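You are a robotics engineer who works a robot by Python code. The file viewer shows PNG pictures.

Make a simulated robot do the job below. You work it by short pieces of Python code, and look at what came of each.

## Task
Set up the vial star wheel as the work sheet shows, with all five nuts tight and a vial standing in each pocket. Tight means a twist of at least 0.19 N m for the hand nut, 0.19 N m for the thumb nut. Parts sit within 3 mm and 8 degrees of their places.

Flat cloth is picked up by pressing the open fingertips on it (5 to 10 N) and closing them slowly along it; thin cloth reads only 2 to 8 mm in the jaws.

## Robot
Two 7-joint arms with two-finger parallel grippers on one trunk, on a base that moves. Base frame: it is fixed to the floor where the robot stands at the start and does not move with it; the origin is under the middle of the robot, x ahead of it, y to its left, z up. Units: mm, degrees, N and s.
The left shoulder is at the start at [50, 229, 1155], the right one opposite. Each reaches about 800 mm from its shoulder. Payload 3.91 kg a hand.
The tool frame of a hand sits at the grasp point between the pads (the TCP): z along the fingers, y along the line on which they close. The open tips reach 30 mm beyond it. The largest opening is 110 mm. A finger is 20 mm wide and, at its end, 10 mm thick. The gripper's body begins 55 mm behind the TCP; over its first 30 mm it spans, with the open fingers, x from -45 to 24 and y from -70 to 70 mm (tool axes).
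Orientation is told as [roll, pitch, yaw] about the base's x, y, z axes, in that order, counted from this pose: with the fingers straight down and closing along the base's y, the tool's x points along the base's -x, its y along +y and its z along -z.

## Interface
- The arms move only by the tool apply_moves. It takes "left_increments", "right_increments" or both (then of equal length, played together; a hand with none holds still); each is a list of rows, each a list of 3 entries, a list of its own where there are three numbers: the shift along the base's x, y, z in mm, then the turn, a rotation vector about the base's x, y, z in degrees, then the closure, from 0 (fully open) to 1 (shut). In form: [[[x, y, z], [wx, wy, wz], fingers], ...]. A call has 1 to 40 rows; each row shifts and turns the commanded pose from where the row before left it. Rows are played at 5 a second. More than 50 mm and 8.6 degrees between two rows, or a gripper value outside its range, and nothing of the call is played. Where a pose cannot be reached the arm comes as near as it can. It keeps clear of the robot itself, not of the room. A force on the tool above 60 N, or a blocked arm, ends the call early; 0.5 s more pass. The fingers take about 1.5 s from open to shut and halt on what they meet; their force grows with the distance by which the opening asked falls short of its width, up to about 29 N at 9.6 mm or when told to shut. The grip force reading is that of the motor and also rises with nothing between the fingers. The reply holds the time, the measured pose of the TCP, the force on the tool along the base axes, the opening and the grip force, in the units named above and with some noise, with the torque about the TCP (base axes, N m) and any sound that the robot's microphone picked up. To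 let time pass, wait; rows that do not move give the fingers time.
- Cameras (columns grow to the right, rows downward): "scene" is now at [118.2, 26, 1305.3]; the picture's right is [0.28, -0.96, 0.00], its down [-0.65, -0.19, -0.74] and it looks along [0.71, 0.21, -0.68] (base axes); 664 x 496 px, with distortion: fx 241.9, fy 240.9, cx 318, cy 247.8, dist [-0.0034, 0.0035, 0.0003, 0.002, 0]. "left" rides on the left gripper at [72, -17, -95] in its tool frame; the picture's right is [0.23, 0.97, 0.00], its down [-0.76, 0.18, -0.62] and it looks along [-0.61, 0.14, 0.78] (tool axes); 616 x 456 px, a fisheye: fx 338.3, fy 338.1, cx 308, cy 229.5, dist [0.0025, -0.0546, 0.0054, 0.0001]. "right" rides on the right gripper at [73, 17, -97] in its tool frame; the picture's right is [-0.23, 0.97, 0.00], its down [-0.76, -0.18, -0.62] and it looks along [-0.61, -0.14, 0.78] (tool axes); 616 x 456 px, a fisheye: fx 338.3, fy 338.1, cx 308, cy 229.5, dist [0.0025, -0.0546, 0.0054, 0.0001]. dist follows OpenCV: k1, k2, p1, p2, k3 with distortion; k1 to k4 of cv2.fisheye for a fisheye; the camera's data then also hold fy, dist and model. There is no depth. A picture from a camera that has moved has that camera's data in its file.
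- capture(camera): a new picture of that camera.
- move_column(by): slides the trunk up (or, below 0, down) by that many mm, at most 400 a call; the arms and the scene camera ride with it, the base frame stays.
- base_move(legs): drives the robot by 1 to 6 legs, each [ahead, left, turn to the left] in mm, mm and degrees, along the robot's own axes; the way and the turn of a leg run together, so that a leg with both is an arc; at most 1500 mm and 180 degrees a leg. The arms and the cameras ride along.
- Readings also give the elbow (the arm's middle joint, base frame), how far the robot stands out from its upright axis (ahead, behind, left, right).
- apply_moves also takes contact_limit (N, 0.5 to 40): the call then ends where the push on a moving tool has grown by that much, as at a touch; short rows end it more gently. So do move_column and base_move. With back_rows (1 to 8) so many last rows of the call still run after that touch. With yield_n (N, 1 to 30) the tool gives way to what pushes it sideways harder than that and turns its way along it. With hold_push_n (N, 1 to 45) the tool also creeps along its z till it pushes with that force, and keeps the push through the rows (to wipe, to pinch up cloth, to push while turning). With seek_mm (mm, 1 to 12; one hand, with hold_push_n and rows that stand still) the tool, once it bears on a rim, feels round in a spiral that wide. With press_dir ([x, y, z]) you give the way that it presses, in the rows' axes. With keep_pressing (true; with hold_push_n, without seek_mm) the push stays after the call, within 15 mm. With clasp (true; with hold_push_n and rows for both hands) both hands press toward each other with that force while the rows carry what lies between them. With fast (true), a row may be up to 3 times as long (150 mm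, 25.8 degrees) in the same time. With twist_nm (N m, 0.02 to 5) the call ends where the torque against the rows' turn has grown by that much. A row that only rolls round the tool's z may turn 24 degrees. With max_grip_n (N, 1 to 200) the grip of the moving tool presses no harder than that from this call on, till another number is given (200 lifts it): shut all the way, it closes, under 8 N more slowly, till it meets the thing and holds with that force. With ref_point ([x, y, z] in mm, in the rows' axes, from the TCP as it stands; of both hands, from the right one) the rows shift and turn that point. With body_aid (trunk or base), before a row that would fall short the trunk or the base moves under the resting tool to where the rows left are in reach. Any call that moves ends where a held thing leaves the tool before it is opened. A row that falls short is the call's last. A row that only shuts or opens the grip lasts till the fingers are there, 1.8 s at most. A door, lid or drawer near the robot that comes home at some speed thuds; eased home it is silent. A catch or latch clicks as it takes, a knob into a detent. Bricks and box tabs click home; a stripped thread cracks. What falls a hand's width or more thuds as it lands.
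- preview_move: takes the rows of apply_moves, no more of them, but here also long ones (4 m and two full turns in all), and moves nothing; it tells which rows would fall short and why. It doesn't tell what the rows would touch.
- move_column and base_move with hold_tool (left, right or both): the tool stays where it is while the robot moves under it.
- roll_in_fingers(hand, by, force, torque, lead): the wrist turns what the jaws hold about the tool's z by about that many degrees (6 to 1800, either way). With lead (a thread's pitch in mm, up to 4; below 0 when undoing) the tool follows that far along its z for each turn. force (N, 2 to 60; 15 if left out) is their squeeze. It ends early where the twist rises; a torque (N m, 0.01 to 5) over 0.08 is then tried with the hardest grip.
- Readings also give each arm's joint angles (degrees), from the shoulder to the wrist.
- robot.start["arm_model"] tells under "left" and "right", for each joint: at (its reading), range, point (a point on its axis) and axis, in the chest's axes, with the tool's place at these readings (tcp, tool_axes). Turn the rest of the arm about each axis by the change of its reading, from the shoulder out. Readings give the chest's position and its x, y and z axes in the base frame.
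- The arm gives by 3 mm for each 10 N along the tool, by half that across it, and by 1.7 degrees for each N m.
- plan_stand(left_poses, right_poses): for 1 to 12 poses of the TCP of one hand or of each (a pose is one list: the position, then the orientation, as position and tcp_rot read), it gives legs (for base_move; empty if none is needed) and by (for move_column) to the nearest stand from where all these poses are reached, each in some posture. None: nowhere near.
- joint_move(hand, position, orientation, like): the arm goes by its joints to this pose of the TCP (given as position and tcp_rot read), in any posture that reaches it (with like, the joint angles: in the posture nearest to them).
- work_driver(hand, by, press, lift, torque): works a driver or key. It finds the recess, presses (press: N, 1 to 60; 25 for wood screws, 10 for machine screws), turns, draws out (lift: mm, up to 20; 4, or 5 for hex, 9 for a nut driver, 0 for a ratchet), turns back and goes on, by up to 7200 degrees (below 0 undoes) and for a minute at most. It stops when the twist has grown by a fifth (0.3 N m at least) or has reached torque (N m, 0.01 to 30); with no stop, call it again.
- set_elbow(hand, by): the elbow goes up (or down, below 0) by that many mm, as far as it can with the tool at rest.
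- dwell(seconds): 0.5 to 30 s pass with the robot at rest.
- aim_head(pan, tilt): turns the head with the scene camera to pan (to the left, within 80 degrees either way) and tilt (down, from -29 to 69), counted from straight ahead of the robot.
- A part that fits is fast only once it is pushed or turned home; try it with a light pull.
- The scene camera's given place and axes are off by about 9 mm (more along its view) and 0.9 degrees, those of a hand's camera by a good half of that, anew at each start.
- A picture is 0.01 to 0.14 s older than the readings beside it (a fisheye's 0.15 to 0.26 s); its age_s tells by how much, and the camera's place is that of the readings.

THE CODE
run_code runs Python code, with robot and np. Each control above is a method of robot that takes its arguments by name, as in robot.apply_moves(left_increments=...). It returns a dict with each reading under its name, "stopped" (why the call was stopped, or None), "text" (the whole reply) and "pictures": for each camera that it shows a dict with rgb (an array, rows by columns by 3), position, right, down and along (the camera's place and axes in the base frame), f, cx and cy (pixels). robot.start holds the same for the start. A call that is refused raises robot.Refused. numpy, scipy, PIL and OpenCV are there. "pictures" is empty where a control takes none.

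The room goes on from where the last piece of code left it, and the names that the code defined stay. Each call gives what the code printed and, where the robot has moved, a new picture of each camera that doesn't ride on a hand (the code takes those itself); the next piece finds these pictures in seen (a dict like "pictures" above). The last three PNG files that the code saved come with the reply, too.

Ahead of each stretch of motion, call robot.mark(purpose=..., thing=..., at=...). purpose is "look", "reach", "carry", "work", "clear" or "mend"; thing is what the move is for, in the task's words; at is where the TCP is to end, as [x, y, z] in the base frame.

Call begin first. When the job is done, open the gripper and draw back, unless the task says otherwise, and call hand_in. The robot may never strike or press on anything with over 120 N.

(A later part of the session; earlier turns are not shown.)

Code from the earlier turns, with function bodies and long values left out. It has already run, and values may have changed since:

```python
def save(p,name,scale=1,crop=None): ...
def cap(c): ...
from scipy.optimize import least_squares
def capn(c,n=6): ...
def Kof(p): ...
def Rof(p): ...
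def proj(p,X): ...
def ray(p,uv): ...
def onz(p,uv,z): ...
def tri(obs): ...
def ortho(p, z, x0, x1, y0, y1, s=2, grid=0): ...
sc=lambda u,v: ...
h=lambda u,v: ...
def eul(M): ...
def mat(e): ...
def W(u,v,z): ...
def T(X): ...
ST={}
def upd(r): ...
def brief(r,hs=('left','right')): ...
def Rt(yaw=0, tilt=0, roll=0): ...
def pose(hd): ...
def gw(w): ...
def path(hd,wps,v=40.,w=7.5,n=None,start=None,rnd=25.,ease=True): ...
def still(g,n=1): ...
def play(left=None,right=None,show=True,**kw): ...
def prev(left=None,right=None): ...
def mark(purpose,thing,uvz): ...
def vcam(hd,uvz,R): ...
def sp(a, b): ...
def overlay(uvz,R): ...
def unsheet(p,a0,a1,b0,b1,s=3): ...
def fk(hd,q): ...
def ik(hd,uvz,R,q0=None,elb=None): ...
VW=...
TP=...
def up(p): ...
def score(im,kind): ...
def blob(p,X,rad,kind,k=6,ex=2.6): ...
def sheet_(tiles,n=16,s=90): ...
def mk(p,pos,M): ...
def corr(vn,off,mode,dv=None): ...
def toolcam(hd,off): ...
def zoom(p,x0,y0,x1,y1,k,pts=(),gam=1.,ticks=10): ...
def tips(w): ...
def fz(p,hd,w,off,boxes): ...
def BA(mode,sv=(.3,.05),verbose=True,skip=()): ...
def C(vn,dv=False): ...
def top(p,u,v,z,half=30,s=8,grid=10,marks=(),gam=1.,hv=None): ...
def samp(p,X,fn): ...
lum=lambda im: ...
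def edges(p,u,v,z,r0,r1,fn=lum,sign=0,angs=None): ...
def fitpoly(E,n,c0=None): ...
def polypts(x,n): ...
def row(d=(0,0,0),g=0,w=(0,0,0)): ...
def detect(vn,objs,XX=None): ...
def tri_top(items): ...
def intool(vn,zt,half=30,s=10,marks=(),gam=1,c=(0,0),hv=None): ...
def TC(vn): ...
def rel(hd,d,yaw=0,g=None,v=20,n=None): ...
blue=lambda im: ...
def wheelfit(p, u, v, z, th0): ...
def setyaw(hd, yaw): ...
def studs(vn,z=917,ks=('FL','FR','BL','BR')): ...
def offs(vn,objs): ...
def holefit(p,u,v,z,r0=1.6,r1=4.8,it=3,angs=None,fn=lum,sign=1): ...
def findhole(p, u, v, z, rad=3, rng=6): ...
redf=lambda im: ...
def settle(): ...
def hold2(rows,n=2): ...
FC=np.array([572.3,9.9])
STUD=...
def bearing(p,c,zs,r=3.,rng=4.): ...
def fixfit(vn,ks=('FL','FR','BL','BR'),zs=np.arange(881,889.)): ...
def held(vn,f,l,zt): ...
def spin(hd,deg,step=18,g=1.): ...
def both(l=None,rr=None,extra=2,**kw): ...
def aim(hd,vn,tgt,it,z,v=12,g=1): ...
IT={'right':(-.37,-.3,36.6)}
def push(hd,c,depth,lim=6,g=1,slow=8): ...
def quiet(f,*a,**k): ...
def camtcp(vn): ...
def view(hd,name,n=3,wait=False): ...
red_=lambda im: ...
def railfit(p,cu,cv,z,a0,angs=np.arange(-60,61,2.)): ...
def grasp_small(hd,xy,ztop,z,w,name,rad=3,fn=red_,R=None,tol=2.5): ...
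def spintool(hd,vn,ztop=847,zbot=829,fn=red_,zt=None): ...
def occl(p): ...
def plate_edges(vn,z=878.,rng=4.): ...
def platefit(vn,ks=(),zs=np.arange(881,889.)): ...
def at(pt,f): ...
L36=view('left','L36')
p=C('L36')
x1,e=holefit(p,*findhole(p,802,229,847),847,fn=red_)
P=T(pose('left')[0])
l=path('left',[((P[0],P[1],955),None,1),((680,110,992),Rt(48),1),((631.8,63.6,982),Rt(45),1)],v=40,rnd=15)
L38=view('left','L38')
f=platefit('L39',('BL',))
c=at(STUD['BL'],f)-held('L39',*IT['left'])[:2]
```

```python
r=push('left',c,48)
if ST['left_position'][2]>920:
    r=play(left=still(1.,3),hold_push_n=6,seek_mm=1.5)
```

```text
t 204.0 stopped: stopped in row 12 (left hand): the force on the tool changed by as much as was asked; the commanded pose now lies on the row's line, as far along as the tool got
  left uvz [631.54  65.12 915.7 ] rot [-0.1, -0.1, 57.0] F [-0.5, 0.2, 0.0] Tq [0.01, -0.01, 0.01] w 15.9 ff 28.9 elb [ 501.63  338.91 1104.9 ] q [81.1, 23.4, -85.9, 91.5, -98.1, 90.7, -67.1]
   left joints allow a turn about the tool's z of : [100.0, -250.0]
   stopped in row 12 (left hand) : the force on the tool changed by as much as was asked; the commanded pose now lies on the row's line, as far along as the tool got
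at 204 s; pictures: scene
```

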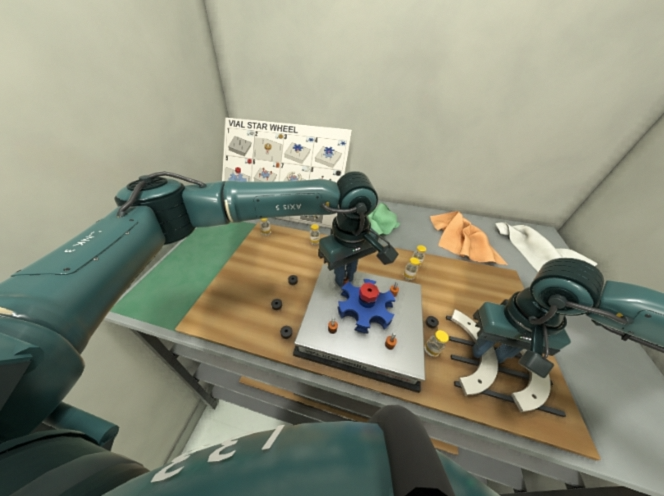

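```python
def railpose(p,z,c0,a0,hole0,angs,Ro=93.4,Ri=66.4,inner=None):
    xh,e=holefit(p,*findhole(p,*hole0,z,3.5,4),z,2,5.5)
    E,g=edges(p,*c0,z,90,97,sign=-1,angs=a0+angs);E2,g2=edges(p,*c0,z,63,70,sign=1,angs=a0+(angs if inner is None else inner))
    def f(x): return np.r_[np.hypot(*(E-x[:2]).T)-Ro*x[2],np.hypot(*(E2-x[:2]).T)-Ri*x[2],3*(np.hypot(*(xh[:2]-x[:2]))-79.95*x[2]),(x[2]-1)*50]
    s=least_squares(f,[*c0,1],loss='soft_l1',f_scale=.15);d=xh[:2]-s.x[:2]
    print('  hole',xh,e,'centre',s.x.round(3).tolist(),'res',np.median(np.abs(s.fun)).round(2),'hole r',np.hypot(*d).round(2),'dir',np.degrees(np.arctan2(d[1],d[0])).round(2))
    return xh[:2],s.x,np.degrees(np.arctan2(d[1],d[0]))
railpose(C('R15'),843,(567.6,-154.7),-90,(508.2,-208.8),np.arange(-56,35,1.5),inner=np.arange(-62,5,1.5))
railpose(TC('R17'),-23,(0,80),-90,(-59.8,26),np.arange(-52,35,1.5),inner=np.arange(-62,-14,1.5))
TNz=None
obs=[]
for vn,z in(('L5',847),('L36',847),('L38',847),('L29',847),('L11',847)):
    p=C(vn);x,e=holefit(p,*findhole(p,635,191.5,z,3,6),z,1.5,5);print(vn,x,e);obs.append((p,proj(p,W(x[0],x[1],z))[0]))
X,e=tri(obs[1:]);print(T(X),e)
zt_=T(X)[2]
p=C('L5');E,g=edges(p,635,191.5,zt_,10,17,fn=lambda im:im[...,0]-im[...,2],sign=1,angs=np.arange(0,360,2));print(fitpoly(E,12))
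save(np.hstack([top(C(v),635,191.5,zt_,22,9,5,gam=.6) for v in('L5','L36','L11')]),'s.png')
```

```text
hole [ 508.14 -208.75    3.61] 0.06 centre [567.492, -154.575, 1.001] res 0.08 hole r 80.36 dir -137.61
  hole [-59.32  26.04   3.69] 0.04 centre [1.026, 79.454, 1.005] res 0.06 hole r 80.59 dir -138.49
L5 [634.33 192.     3.83] 0.08
L36 [635.56 191.9    3.2 ] 0.1
L38 [634.81 190.24   2.76] 0.27
L29 [633.87 189.7    2.88] 0.13
L11 [633.85 192.28   2.96] 0.15
[635.04 191.34 845.72] [[-0.8, -1.4], [0.1, 0.0], [1.0, -0.2], [-0.3, -0.1]]
(array([634.6 , 191.92,  12.11,  -5.25]), np.float64(0.059313450820910774))
at 204 s; pictures: s.png
```

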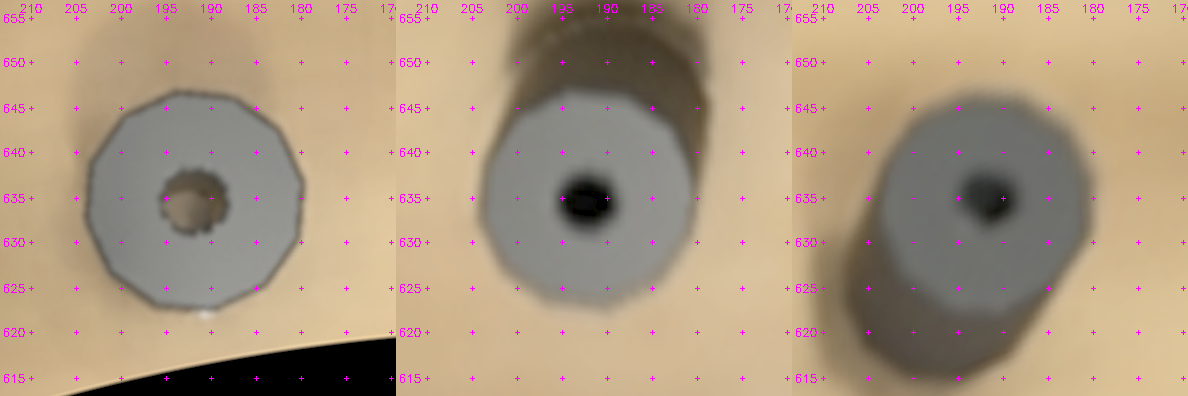

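```python
mark('clear','spacer on the back left stud',(631.5,65,970))
r=play(left=still(gw(30)),show=False)
mark('carry','right guide rail onto its studs',(572.7,-69.1,929))
l=path('left',[((631.5,65,972),Rt(48),None),((634,170,975),Rt(110),gw(42)),((634.8,191.7,905),Rt(144.75),gw(42))],v=30,w=7.8)
rr=path('right',[((568.2,-235,955),None,1),((571,-110,975),None,1),((572.7,-69.1,966),Rt(.76),1)],v=26)
print(len(l),len(rr));prev(l,rr)
r=both(l,rr)
L40=view('left','L40');R18=view('right','R18');save(R18,'r.png',2);save(L40,'l.png',2)
railpose(TC('R18'),-22.4,(0,79),-90,(-59.4,25.8),np.arange(-52,35,1.5),inner=np.arange(-62,-14,1.5))
f=platefit('R18')
save(np.hstack([top(C('R18'),*STUD['FR'],z,10,24,5,marks=[(*STUD['FR'],2.5)]) for z in(918,ST['right_position'][2]-22.4)]),'s.png')
```

```text
16 12
every row is in reach
t 208.3 stopped: None
  left uvz [634.38 192.   905.3 ] rot [0.0, 0.0, 156.7] F [-0.5, -0.1, 1.0] Tq [-0.01, -0.02, -0.01] w 40.8 ff 0.1 elb [ 449.52  424.21 1098.3 ] q [76.4, 42.6, -81.9, 98.1, -100.0, 90.2, 19.6]
  right uvz [573.31 -66.96 966.2 ] rot [-0.1, -0.1, 12.8] F [-0.4, 0.0, -0.3] Tq [-0.02, -0.02, 0.03] w 26.3 ff 28.7 elb [ 491.42 -358.91 1150.1 ] q [89.6, 28.6, -88.7, 106.7, -90.1, 91.2, -102.8]
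   left_mean force : [0.07, -0.21, -0.54]
   right_mean force : [0.34, 0.23, -0.41]
   left joints allow a turn about the tool's z of : [190.0, -150.0]
   right joints allow a turn about the tool's z of : [270.0, -70.0]
  hole [-59.22  26.34   3.64] 0.09 centre [1.004, 79.154, 1.0] res 0.13 hole r 80.1 dir -138.75
  plate {'back': 26, 'left': 33, 'right': 27} du dv dz dyaw [-0.34  1.8   0.7   0.04] res 0.98
at 208 s; pictures: scene, r.png, l.png, s.png
```

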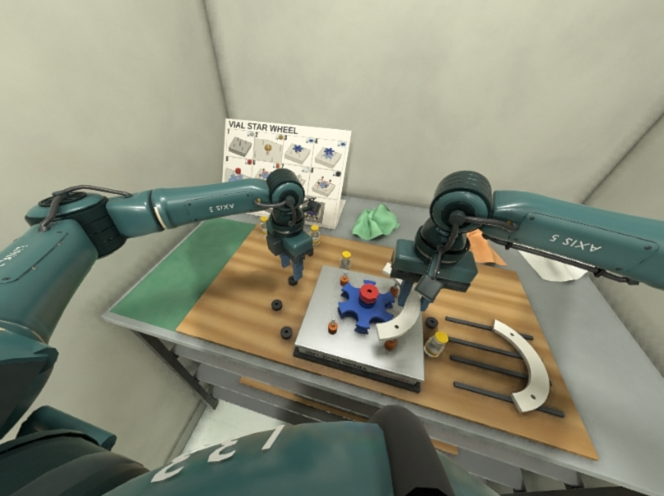

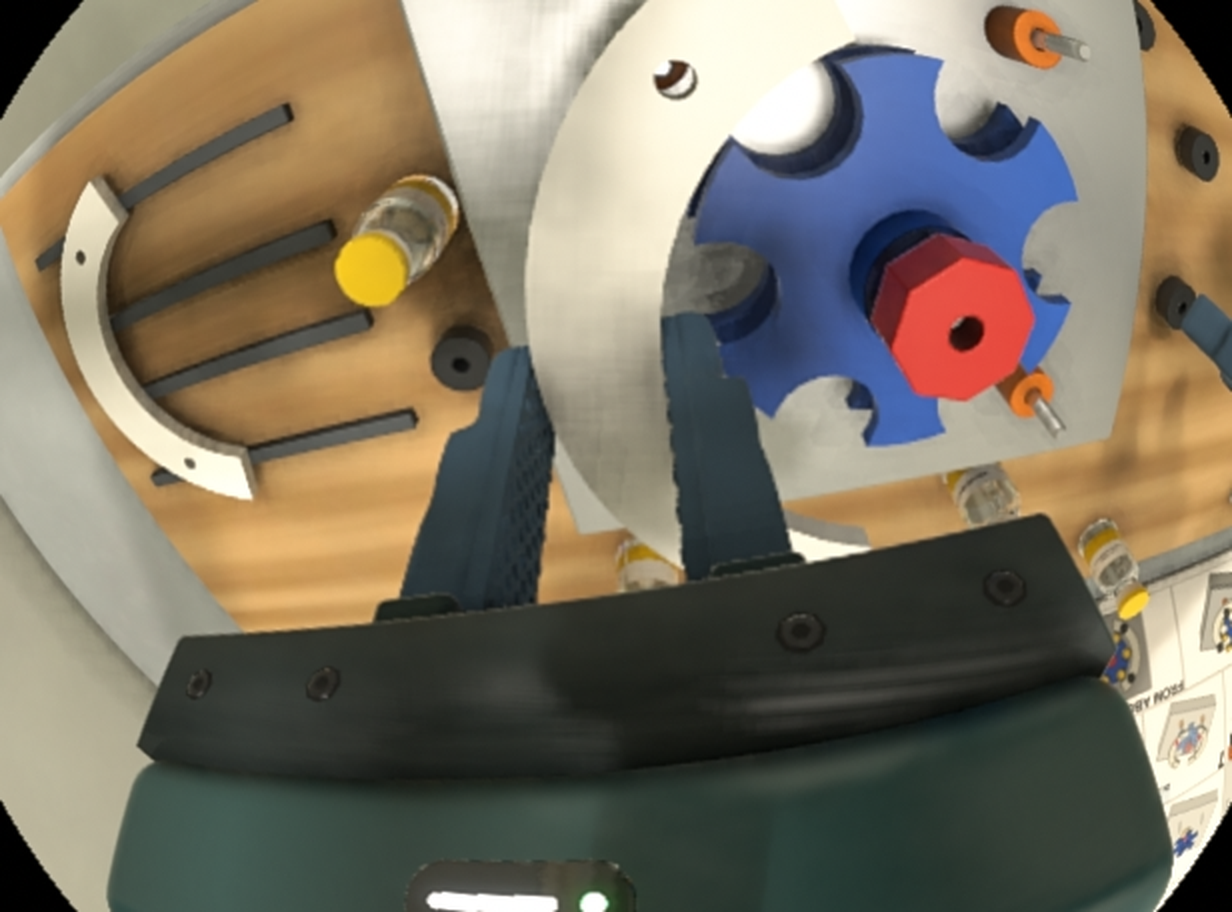

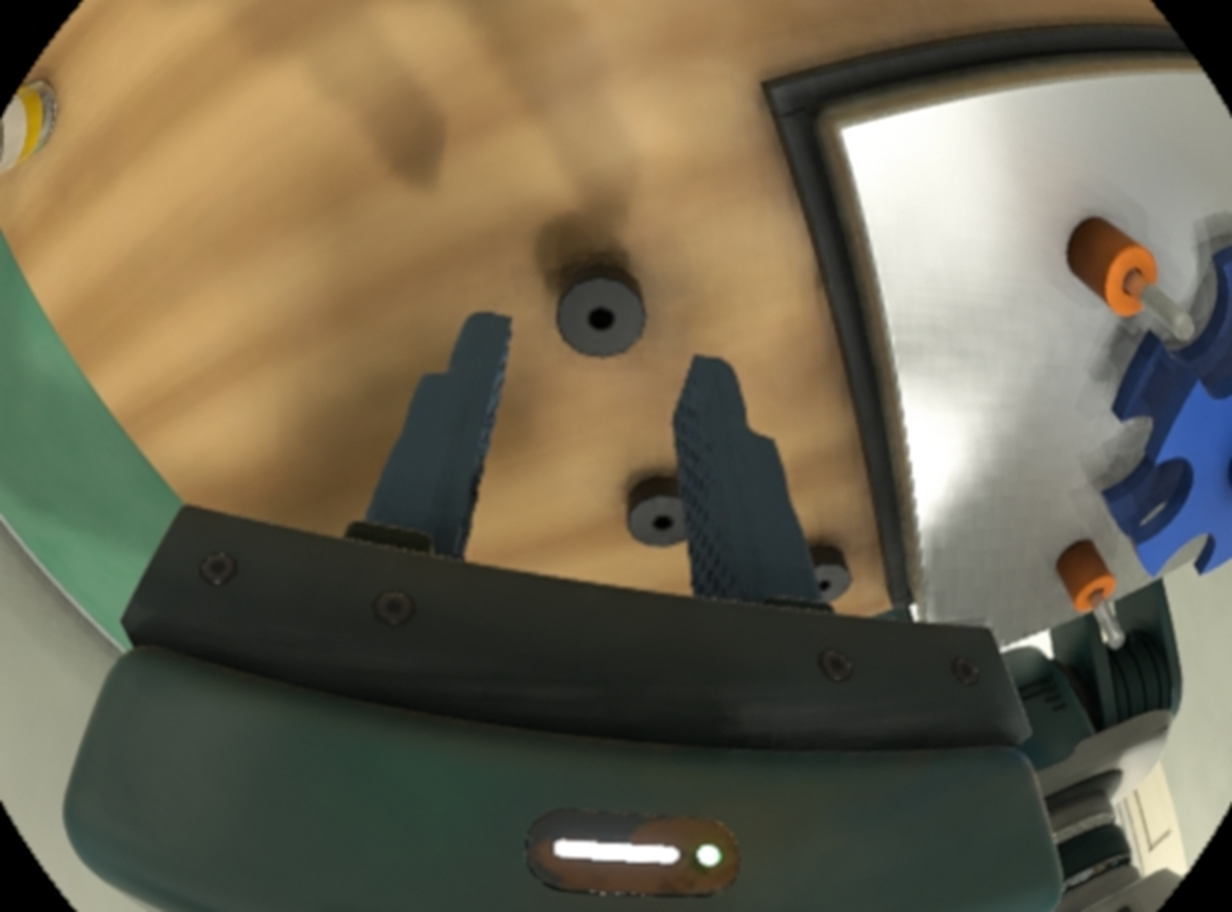

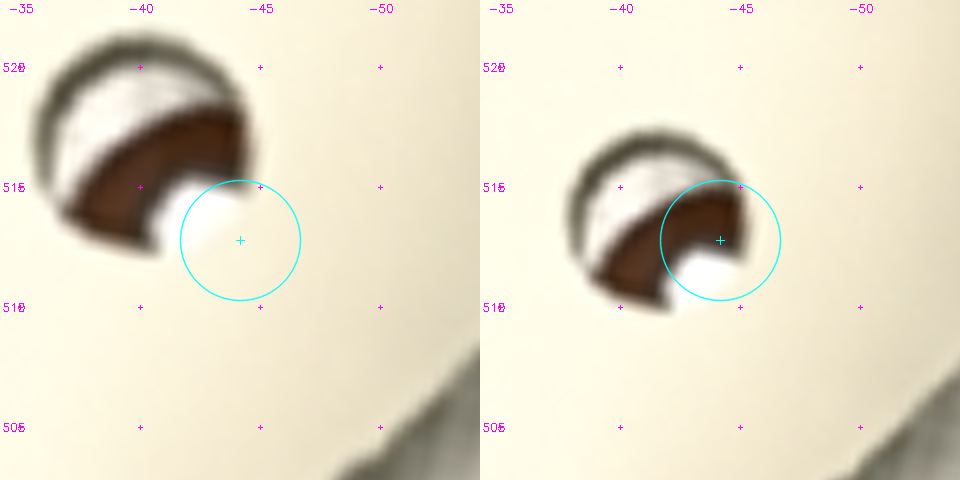

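```python
p=C('L40');x1,e=holefit(p,*findhole(p,634.8,191.7,846.5),846.5,1.5,5);print('tn3',x1,e)
rr=rel('right',(-1.05,-1.3,-11.5),yaw=.12,v=6)
l=path('left',[((x1[0],x1[1],869.5),Rt(144.75),gw(36))],v=12)
r=both(l,rr)
L41=view('left','L41');R19=view('right','R19')
p=C('L41');x1,e=holefit(p,*findhole(p,634.8,191.7,846.5),846.5,1.5,5);print('tn3',x1,e)
zt=TP['R19'][0][2]-22.4
hh=railpose(C('R19'),zt,(572.3,10.5),-89.2,(513,-43.5),np.arange(-52,35,1.5),inner=np.arange(-62,-14,1.5))
f=platefit('R19')
save(np.vstack([np.hstack([top(C('R19'),*STUD['FR'],z,8,30,5,marks=[(*STUD['FR'],2.5)]) for z in(918.5,zt)]),np.hstack([top(C('R19'),*STUD[k],918.5,8,30,5,marks=[(*STUD[k],2.5)]) for k in('FL','BL')])]),'s.png')
```

```text
tn3 [632.85 191.57   3.31] 0.07
t 210.2 stopped: None
  left uvz [632.48 190.26 871.2 ] rot [0.1, -0.1, 156.7] F [-0.7, -0.1, -0.1] Tq [0.0, 0.04, -0.01] w 36.0 ff 0.1 elb [ 445.76  424.29 1082.3 ] q [72.9, 42.0, -83.5, 96.9, -103.0, 86.6, 19.4]
  right uvz [572.77 -69.5  955.6 ] rot [-0.1, -0.1, 12.8] F [0.2, 0.2, 0.0] Tq [-0.01, -0.01, -0.01] w 26.3 ff 29.1 elb [ 492.16 -359.28 1143.7 ] q [88.5, 28.9, -89.5, 106.9, -91.4, 90.3, -102.9]
   left_mean force : [-0.03, -0.01, 0.06]
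   right_mean force : [0.01, 0.11, -0.19]
   left joints allow a turn about the tool's z of : [190.0, -150.0]
   right joints allow a turn about the tool's z of : [270.0, -60.0]
tn3 [632.86 191.25   3.37] 0.08
  hole [513.05 -44.15   3.69] 0.04 centre [572.643, 9.488, 0.998] res 0.12 hole r 80.18 dir -138.01
  plate {'back': 22, 'left': 30, 'right': 26} du dv dz dyaw [-0.4   1.04  0.4   0.12] res 0.89
at 210 s; pictures: scene, s.png
```

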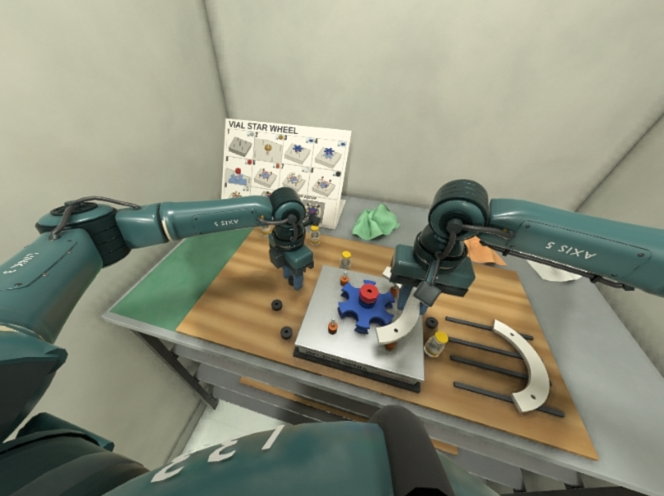

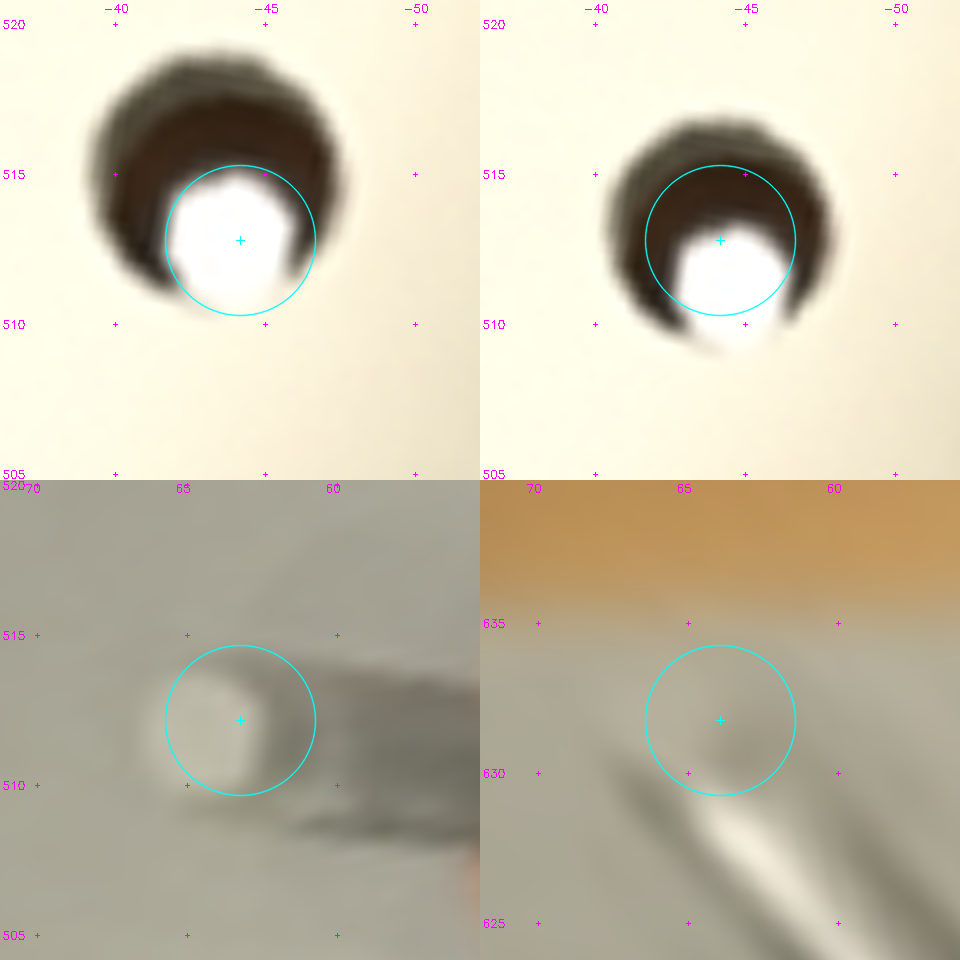

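```python
r=play(right=[row((-.17,.72,-.5),1,(0,0,.4)),row((0,0,-1.5),1)]+[row((0,0,-2.5),1)]*3+[row((0,0,-4),1)]*5+[row((0,0,-2),1)],contact_limit=5)
R20=view('right','R20');save(R20,'r.png',2)
```

```text
t 213.1 stopped: stopped in row 11 (right hand): the force on the tool changed by as much as was asked; the commanded pose now lies on the row's line, as far along as the tool got
  right uvz [572.92 -68.31 926.7 ] rot [0.0, -0.1, 13.4] F [-0.7, -1.1, 0.4] Tq [0.01, 0.0, -0.04] w 26.3 ff 28.8 elb [ 491.55 -357.82 1127.6 ] q [86.6, 28.7, -91.9, 106.7, -94.0, 87.5, -103.3]
   right joints allow a turn about the tool's z of : [280.0, -60.0]
   stopped in row 11 (right hand) : the force on the tool changed by as much as was asked; the commanded pose now lies on the row's line, as far along as the tool got
at 213 s; pictures: scene, r.png
```

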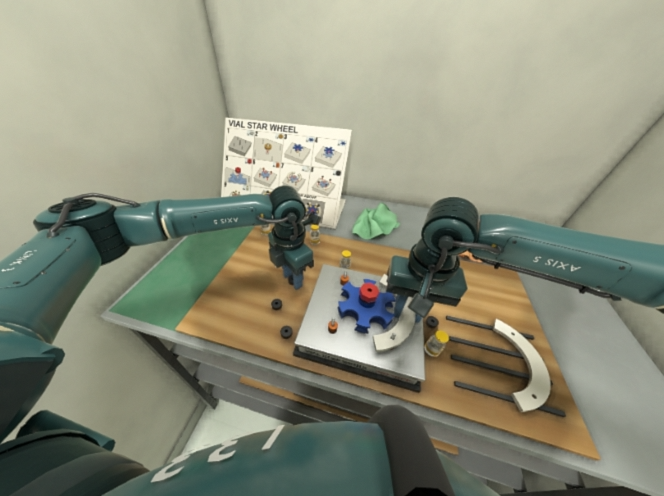

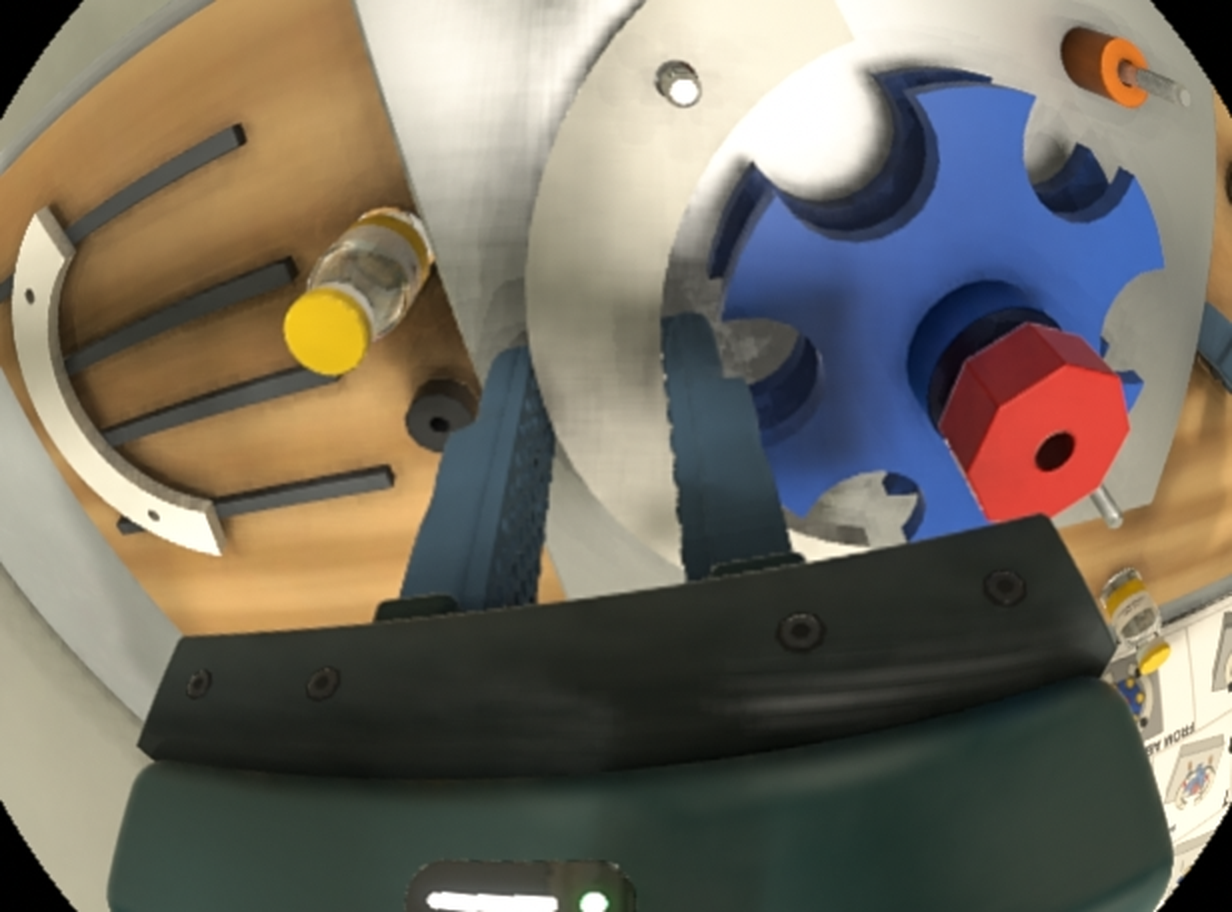

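```python
mark('clear','right guide rail',(573,-68,975))
r=play(left=[row((.3,.8,-.8),1)],right=still(gw(35)),show=False)
r=both(still(1.),still(gw(35)),extra=1)
view('left','L42');save(VW['L42'][1],'s.png',2)
def nuttool(hd,vn,z=None):
    q=TC(vn);z=TP[vn][0][2] if z is None else z;zt=z-846.5
    xs,e=holefit(q,*findhole(q,0,0,-zt),-zt,1.5,5,fn=lambda im:np.log(lum(im)+8));print('  nut in tool',xs,e,zt);return (xs[0],xs[1],z-829)
IT['left']=nuttool('left','L42')
assert 20<ST['left_width']<26
mark('reach','second guide rail',(569,-320.3,865))
P=T(pose('left')[0])
l=path('left',[((P[0],P[1]+2,930),None,1),((640,290,975),Rt(175),1)],v=24)
rr=path('right',[((572.9,-68.3,975),None,None),((570,-290,965),None,gw(48)),((569,-320.3,903),Rt(.3),gw(48))],v=40)
r=both(l,rr)
R21=view('right','R21');save(R21,'r.png',2)
hh=railpose(C('R21'),843,(569,-240.3),-90,(509.3,-294.3),np.arange(-56,35,1.5),inner=np.arange(-62,5,1.5))
```

```text
t 214.1 stopped: None
  left uvz [632.56 190.14 868.7 ] rot [0.0, -0.1, 156.7] F [-0.2, -0.3, 0.7] Tq [0.02, -0.02, -0.01] w 22.9 ff 29.1 elb [ 445.17  426.36 1084.9 ] q [74.0, 42.1, -84.6, 97.0, -102.3, 86.1, 19.6]
  right uvz [572.92 -68.31 926.8 ] rot [0.0, -0.1, 13.4] F [0.3, 0.1, -0.5] Tq [-0.04, -0.01, 0.01] w 35.1 ff 0.1 elb [ 490.8  -359.91 1131.1 ] q [86.6, 28.7, -91.9, 106.7, -94.0, 87.5, -103.3]
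   left_mean force : [0.16, -0.12, 0.32]
   right_mean force : [0.23, -0.1, 0.05]
   left joints allow a turn about the tool's z of : [190.0, -150.0]
   right joints allow a turn about the tool's z of : [280.0, -60.0]
  nut in tool [-0.84  0.22  2.95] 0.1 21.881723695434857
t 216.6 stopped: None
  left uvz [639.97 291.41 976.5 ] rot [0.0, 0.2, -173.1] F [-0.2, -0.1, 0.1] Tq [-0.02, 0.02, 0.01] w 22.9 ff 28.8 elb [ 403.88  474.5  1132.7 ] q [81.7, 54.9, -77.1, 96.9, -94.1, 96.5, 36.2]
  right uvz [ 568.65 -321.66  903.6 ] rot [0.0, 0.1, 12.4] F [-0.8, -0.1, 0.1] Tq [0.0, -0.02, 0.0] w 47.3 ff 0.1 elb [ 336.09 -506.24 1133.5 ] q [80.2, 68.9, -90.3, 111.2, -96.6, 82.6, -137.8]
   left_mean force : [0.22, 0.22, 0.06]
   right_mean force : [0.24, 0.52, 0.07]
   left joints allow a turn about the tool's z of : [200.0, -130.0]
   right joints allow a turn about the tool's z of : [310.0, -30.0]
  hole [ 509.83 -295.02    3.63] 0.07 centre [569.323, -240.684, 1.004] res 0.09 hole r 80.57 dir -137.59
at 217 s; pictures: scene, s.png, r.png
```

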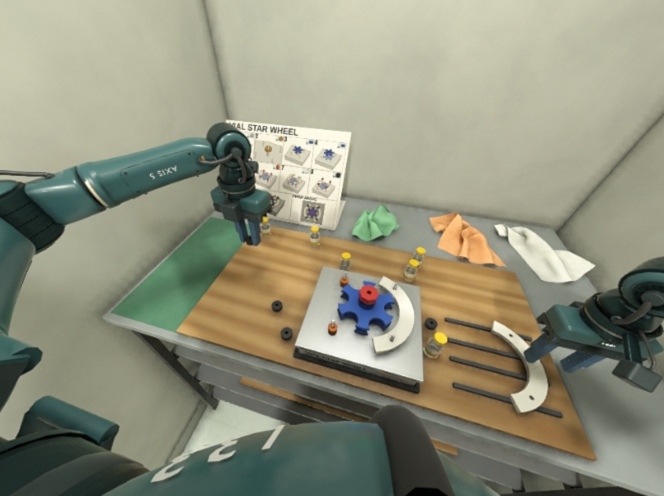

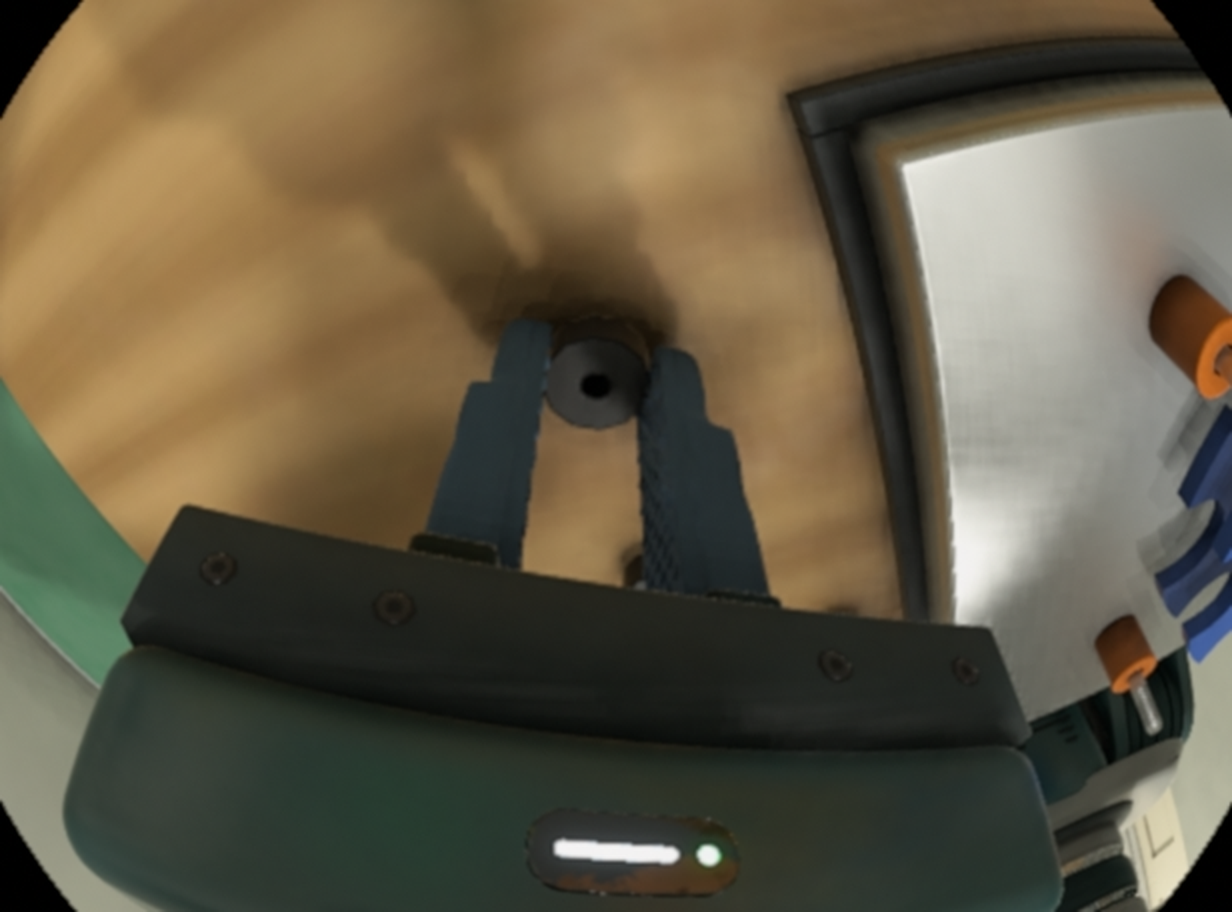

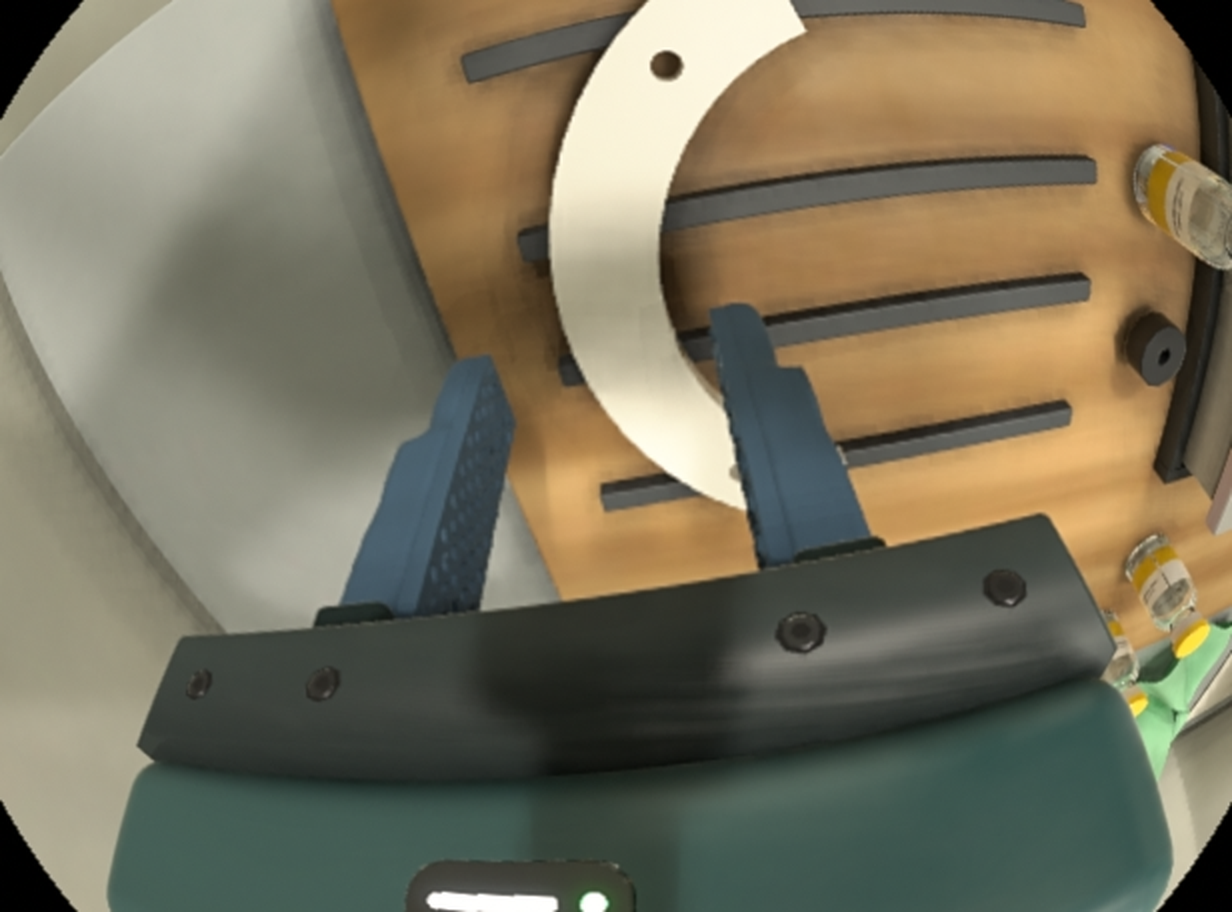

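```python
r=play(right=hold2(path('right',[((569.6,-321.1,865.8),Rt(.45),gw(40))],v=12),1))
view('right','R22');hh=railpose(C('R22'),843,(569.2,-241),-90,(509.8,-295),np.arange(-52,35,1.5),inner=np.arange(-62,-14,1.5))
assert np.hypot(*(hh[1][:2]-T(TP['R22'][0])[:2]-[-.6,80]))<2.5
r=play(right=still(1.));view('right','R23')
hb=railpose(TC('R23'),843-TP['R23'][0][2],(0,80),-90,(-59.6,26),np.arange(-52,35,1.5),inner=np.arange(-62,-14,1.5))
assert 24<ST['right_width']<28
yw=-180+(-137.65-hb[2]);c0=hb[1][:2]-(hb[1][2]-1)*(hb[1][:2]-np.array([-74.2,19.5]))
cy,sy=np.cos(np.radians(yw)),np.sin(np.radians(yw));tg=FC-np.array([[cy,-sy],[sy,cy]])@c0;print(yw,c0,tg)
mark('carry','left guide rail onto its studs',(*tg,927))
P=T(pose('right')[0])
rr=path('right',[((P[0],P[1],930),None,1),((572,-230,1000),Rt(-45),1),((574,-60,1012),Rt(-120),1),((tg[0],tg[1]-10,1005),Rt(yw+2),1),((*tg,966),Rt(yw),1)],v=30,w=7.6,rnd=14)
print(len(rr));prev(right=rr)
```

```text
t 218.0 stopped: None
  right uvz [ 569.71 -319.53  865.6 ] rot [-0.1, 0.1, 12.4] F [-0.3, 0.5, -0.1] Tq [0.0, -0.03, -0.03] w 40.3 ff 0.1 elb [ 341.32 -505.2  1127.4 ] q [79.5, 67.4, -95.6, 109.4, -99.1, 77.0, -137.3]
   right joints allow a turn about the tool's z of : [310.0, -30.0]
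  hole [ 510.46 -293.5     3.65] 0.04 centre [569.43, -239.845, 0.994] res 0.07 hole r 79.73 dir -137.7
t 218.8 stopped: None
  right uvz [ 569.71 -319.53  865.5 ] rot [-0.1, 0.1, 12.5] F [-0.3, -0.2, 0.3] Tq [0.02, 0.02, 0.0] w 26.1 ff 29.1 elb [ 341.32 -505.2  1127.4 ] q [79.4, 67.4, -95.6, 109.4, -99.1, 77.0, -137.4]
   left_mean force : [0.22, -0.04, -0.19]
   right_mean force : [-0.25, -0.02, -0.22]
   right joints allow a turn about the tool's z of : [310.0, -30.0]
  hole [-58.89  26.01   3.69] 0.01 centre [1.742, 79.709, 1.01] res 0.08 hole r 80.99 dir -138.47
-179.17891415885026 [ 1.   79.12] [572.17  89.03]
29
every row is in reach
at 219 s; pictures: scene
```

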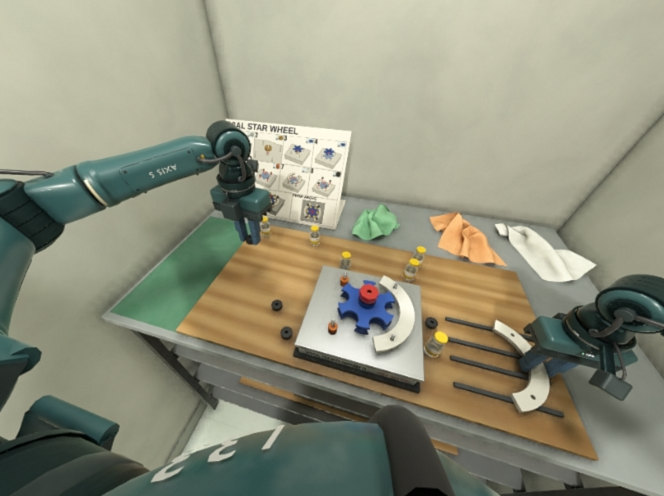

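```python
r=both(None,rr)
R24=view('right','R24');save(R24,'r.png',2)
def railcheck(vn):
    zt=TP[vn][0][2]-22.0
    hh=railpose(C(vn),zt,T(TP[vn][0])[:2]+[1,-79.1],90.8,T(TP[vn][0])[:2]+[59.5,-25],np.arange(-52,35,1.5),inner=np.arange(-62,-14,1.5))
    f=platefit(vn)
    save(np.vstack([np.hstack([top(C(vn),*STUD['BL'],z,8,30,5,marks=[(*STUD['BL'],2.5)]) for z in(918.5,zt)]),np.hstack([top(C(vn),*STUD[k],918.5,8,30,5,marks=[(*STUD[k],2.5)]) for k in('BR','FR')])]),'s.png')
    print(STUD);return hh,f
hh,f=railcheck('R24')
```

```text
t 225.2 stopped: None
  right uvz [571.27  86.01 965.6 ] rot [-0.3, 0.1, -167.3] F [0.1, 1.3, -0.6] Tq [0.04, -0.02, -0.02] w 26.1 ff 28.8 elb [ 521.73 -212.93 1169.8 ] q [92.6, 0.6, -93.3, 84.7, -87.0, 86.7, 83.1]
   left_mean force : [0.13, 0.09, -0.12]
   right_mean force : [0.2, 0.12, -0.79]
   right joints allow a turn about the tool's z of : [90.0, -250.0]
  hole [630.52  60.87   3.69] 0.05 centre [570.764, 6.954, 1.002] res 0.16 hole r 80.48 dir 42.06
  plate {'left': 24, 'right': 23} du dv dz dyaw [ 0.   -0.93  0.1  -0.02] res 0.88
{'FL': (np.float64(512.1730831412053), np.float64(63.2337029377822)), 'FR': (np.float64(512.8291483267642), np.float64(-44.16429321890733)), 'BL': (np.float64(631.7708516732357), np.float64(63.96429321890733)), 'BR': (np.float64(632.4269168587946), np.float64(-43.4337029377822))}
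at 225 s; pictures: scene, r.png, s.png
```

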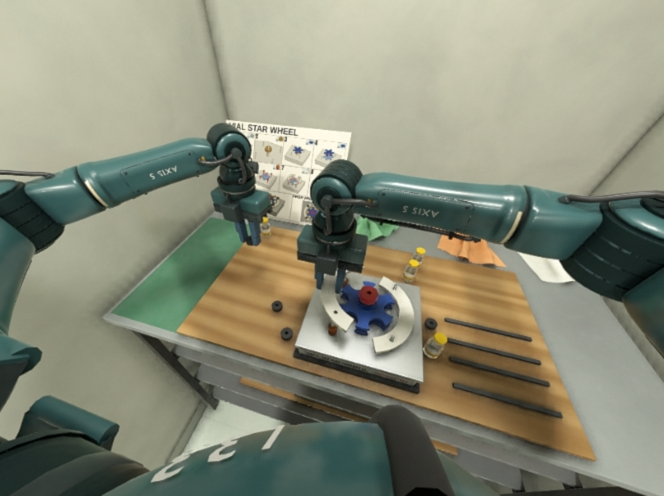

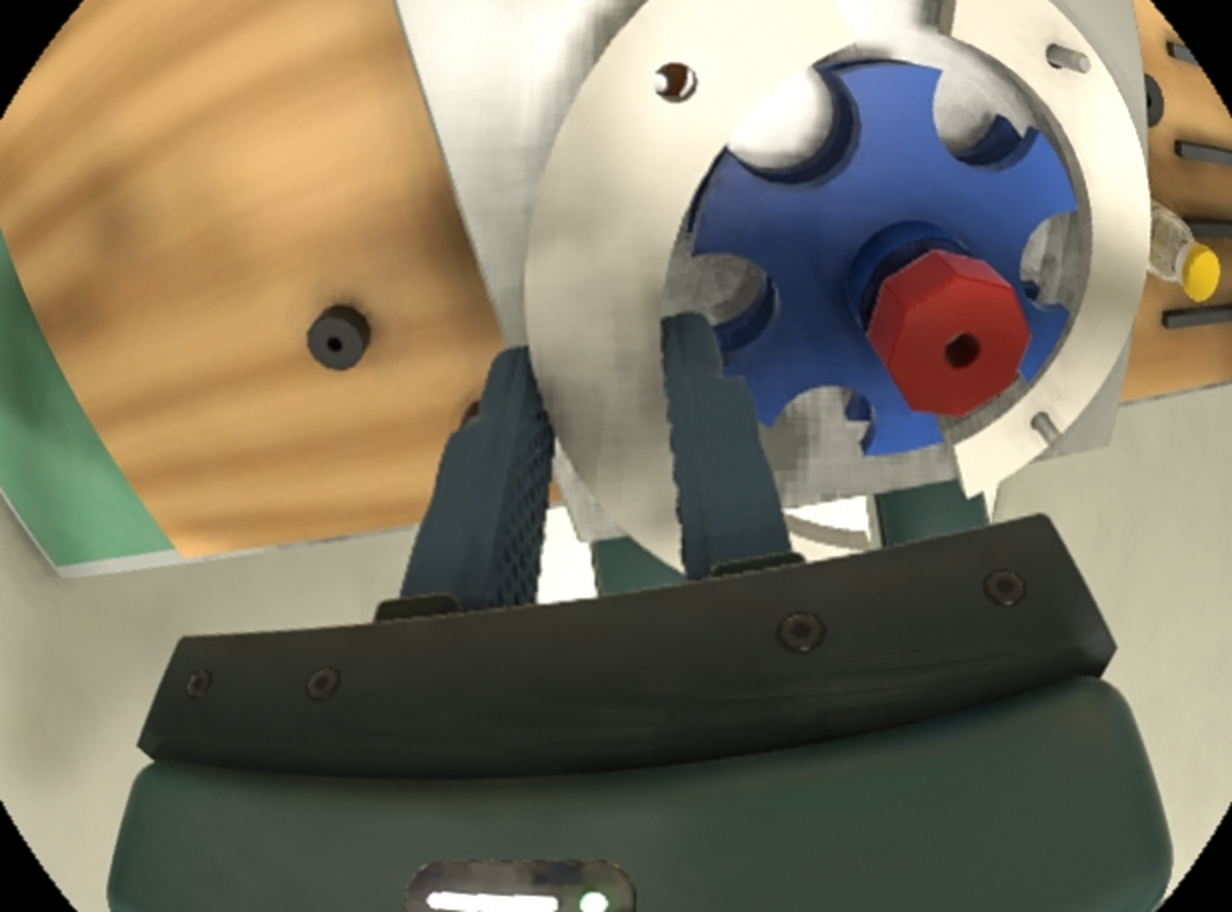

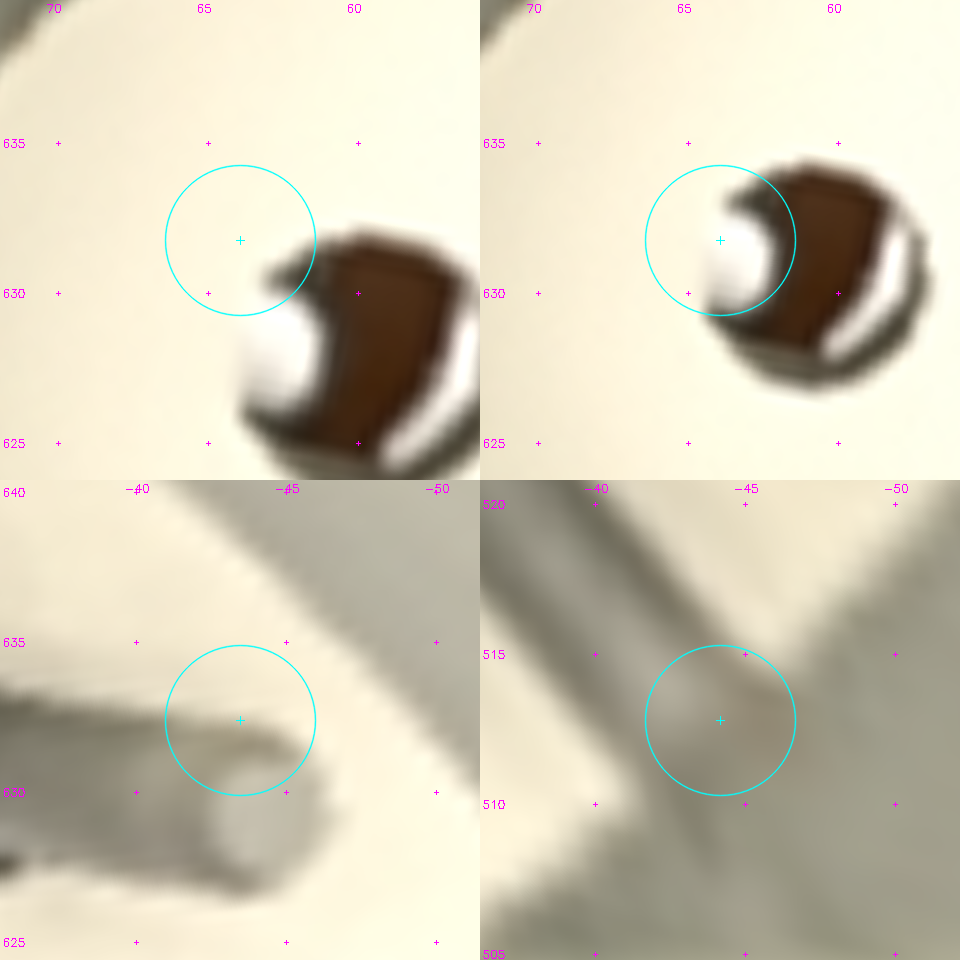

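```python
r=both(None,rel('right',(-2.55,2.0,-11.5),yaw=.33,v=6))
R25=view('right','R25');hh,f=railcheck('R25')
```

```text
t 226.5 stopped: None
  right uvz [567.48  87.94 953.3 ] rot [-0.3, 0.1, -167.3] F [0.7, -0.5, -0.8] Tq [0.04, 0.0, -0.02] w 26.1 ff 28.7 elb [ 518.47 -206.61 1162.1 ] q [91.7, 0.1, -94.1, 84.7, -87.9, 85.8, 83.6]
   left_mean force : [0.3, -0.07, -0.1]
   right_mean force : [0.3, 0.49, -1.04]
   right joints allow a turn about the tool's z of : [90.0, -250.0]
  hole [626.78  62.76   3.69] 0.06 centre [566.891, 8.794, 1.004] res 0.17 hole r 80.62 dir 42.02
  plate {'front': 7, 'left': 22, 'right': 16} du dv dz dyaw [-3.09 -1.18 -0.47 -0.14] res 0.88
{'FL': (np.float64(512.1730831412053), np.float64(63.2337029377822)), 'FR': (np.float64(512.8291483267642), np.float64(-44.16429321890733)), 'BL': (np.float64(631.7708516732357), np.float64(63.96429321890733)), 'BR': (np.float64(632.4269168587946), np.float64(-43.4337029377822))}
at 227 s; pictures: scene, s.png
```

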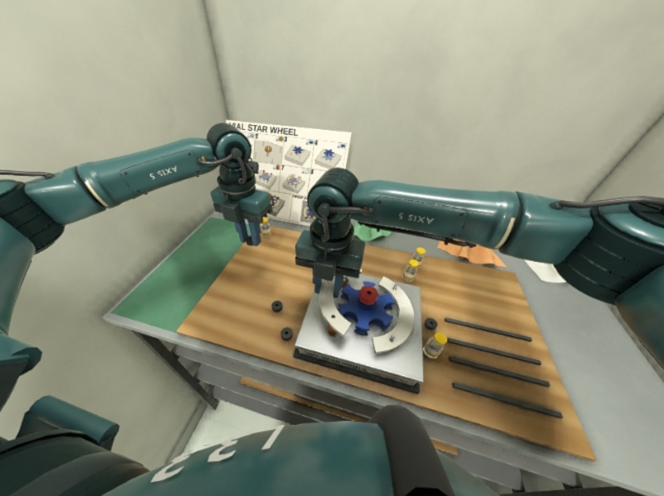

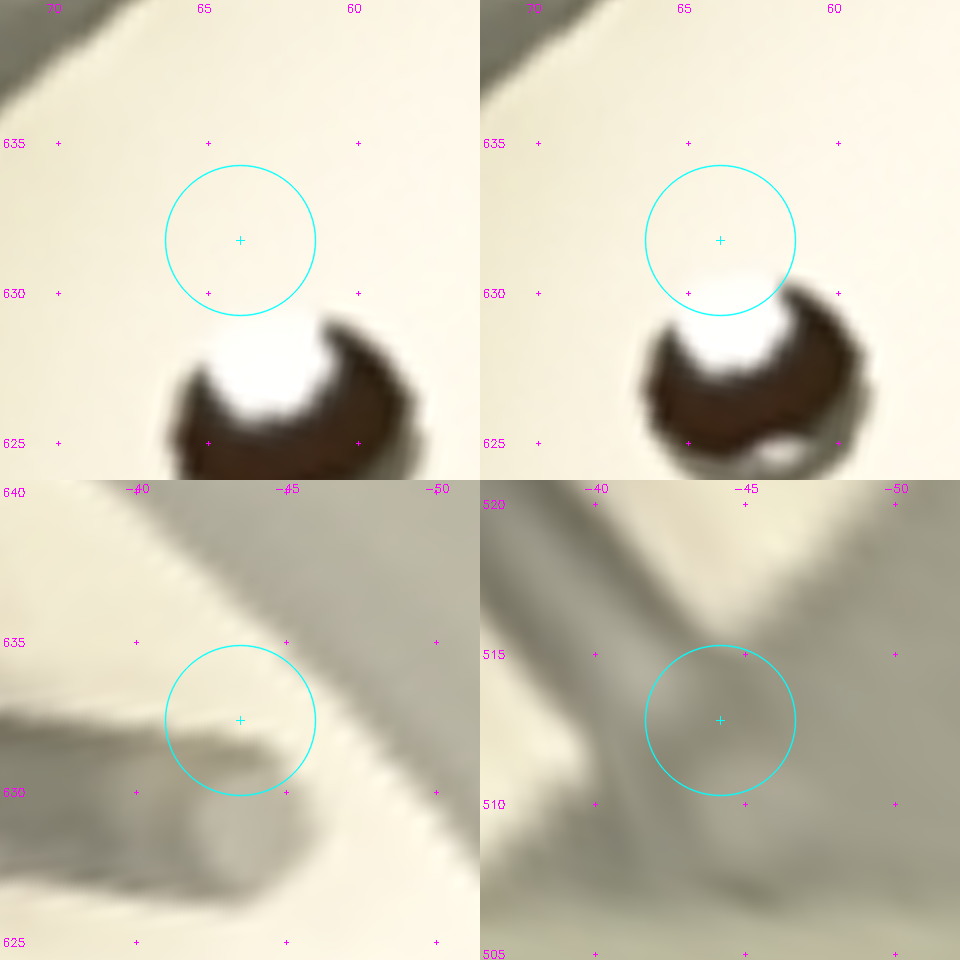

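```python
r=play(right=[row((.85,0,0),1,(0,0,.25)),row((0,0,-1.5),1)]+[row((0,0,-2.5),1)]*3+[row((0,0,-4),1)]*5+[row((0,0,-2),1)],contact_limit=5)
R26=view('right','R26');save(R26,'r.png',2)
```

```text
t 229.5 stopped: stopped in row 11 (right hand): the force on the tool changed by as much as was asked; the commanded pose now lies on the row's line, as far along as the tool got
  right uvz [569.97  89.55 925.  ] rot [0.3, 0.3, -166.7] F [-0.4, 0.2, 0.9] Tq [0.01, -0.11, 0.01] w 26.1 ff 29.1 elb [ 520.64 -204.11 1151.4 ] q [89.2, -0.4, -96.6, 84.0, -90.4, 83.6, 83.1]
   right joints allow a turn about the tool's z of : [90.0, -250.0]
   stopped in row 11 (right hand) : the force on the tool changed by as much as was asked; the commanded pose now lies on the row's line, as far along as the tool got
at 230 s; pictures: scene, r.png
```

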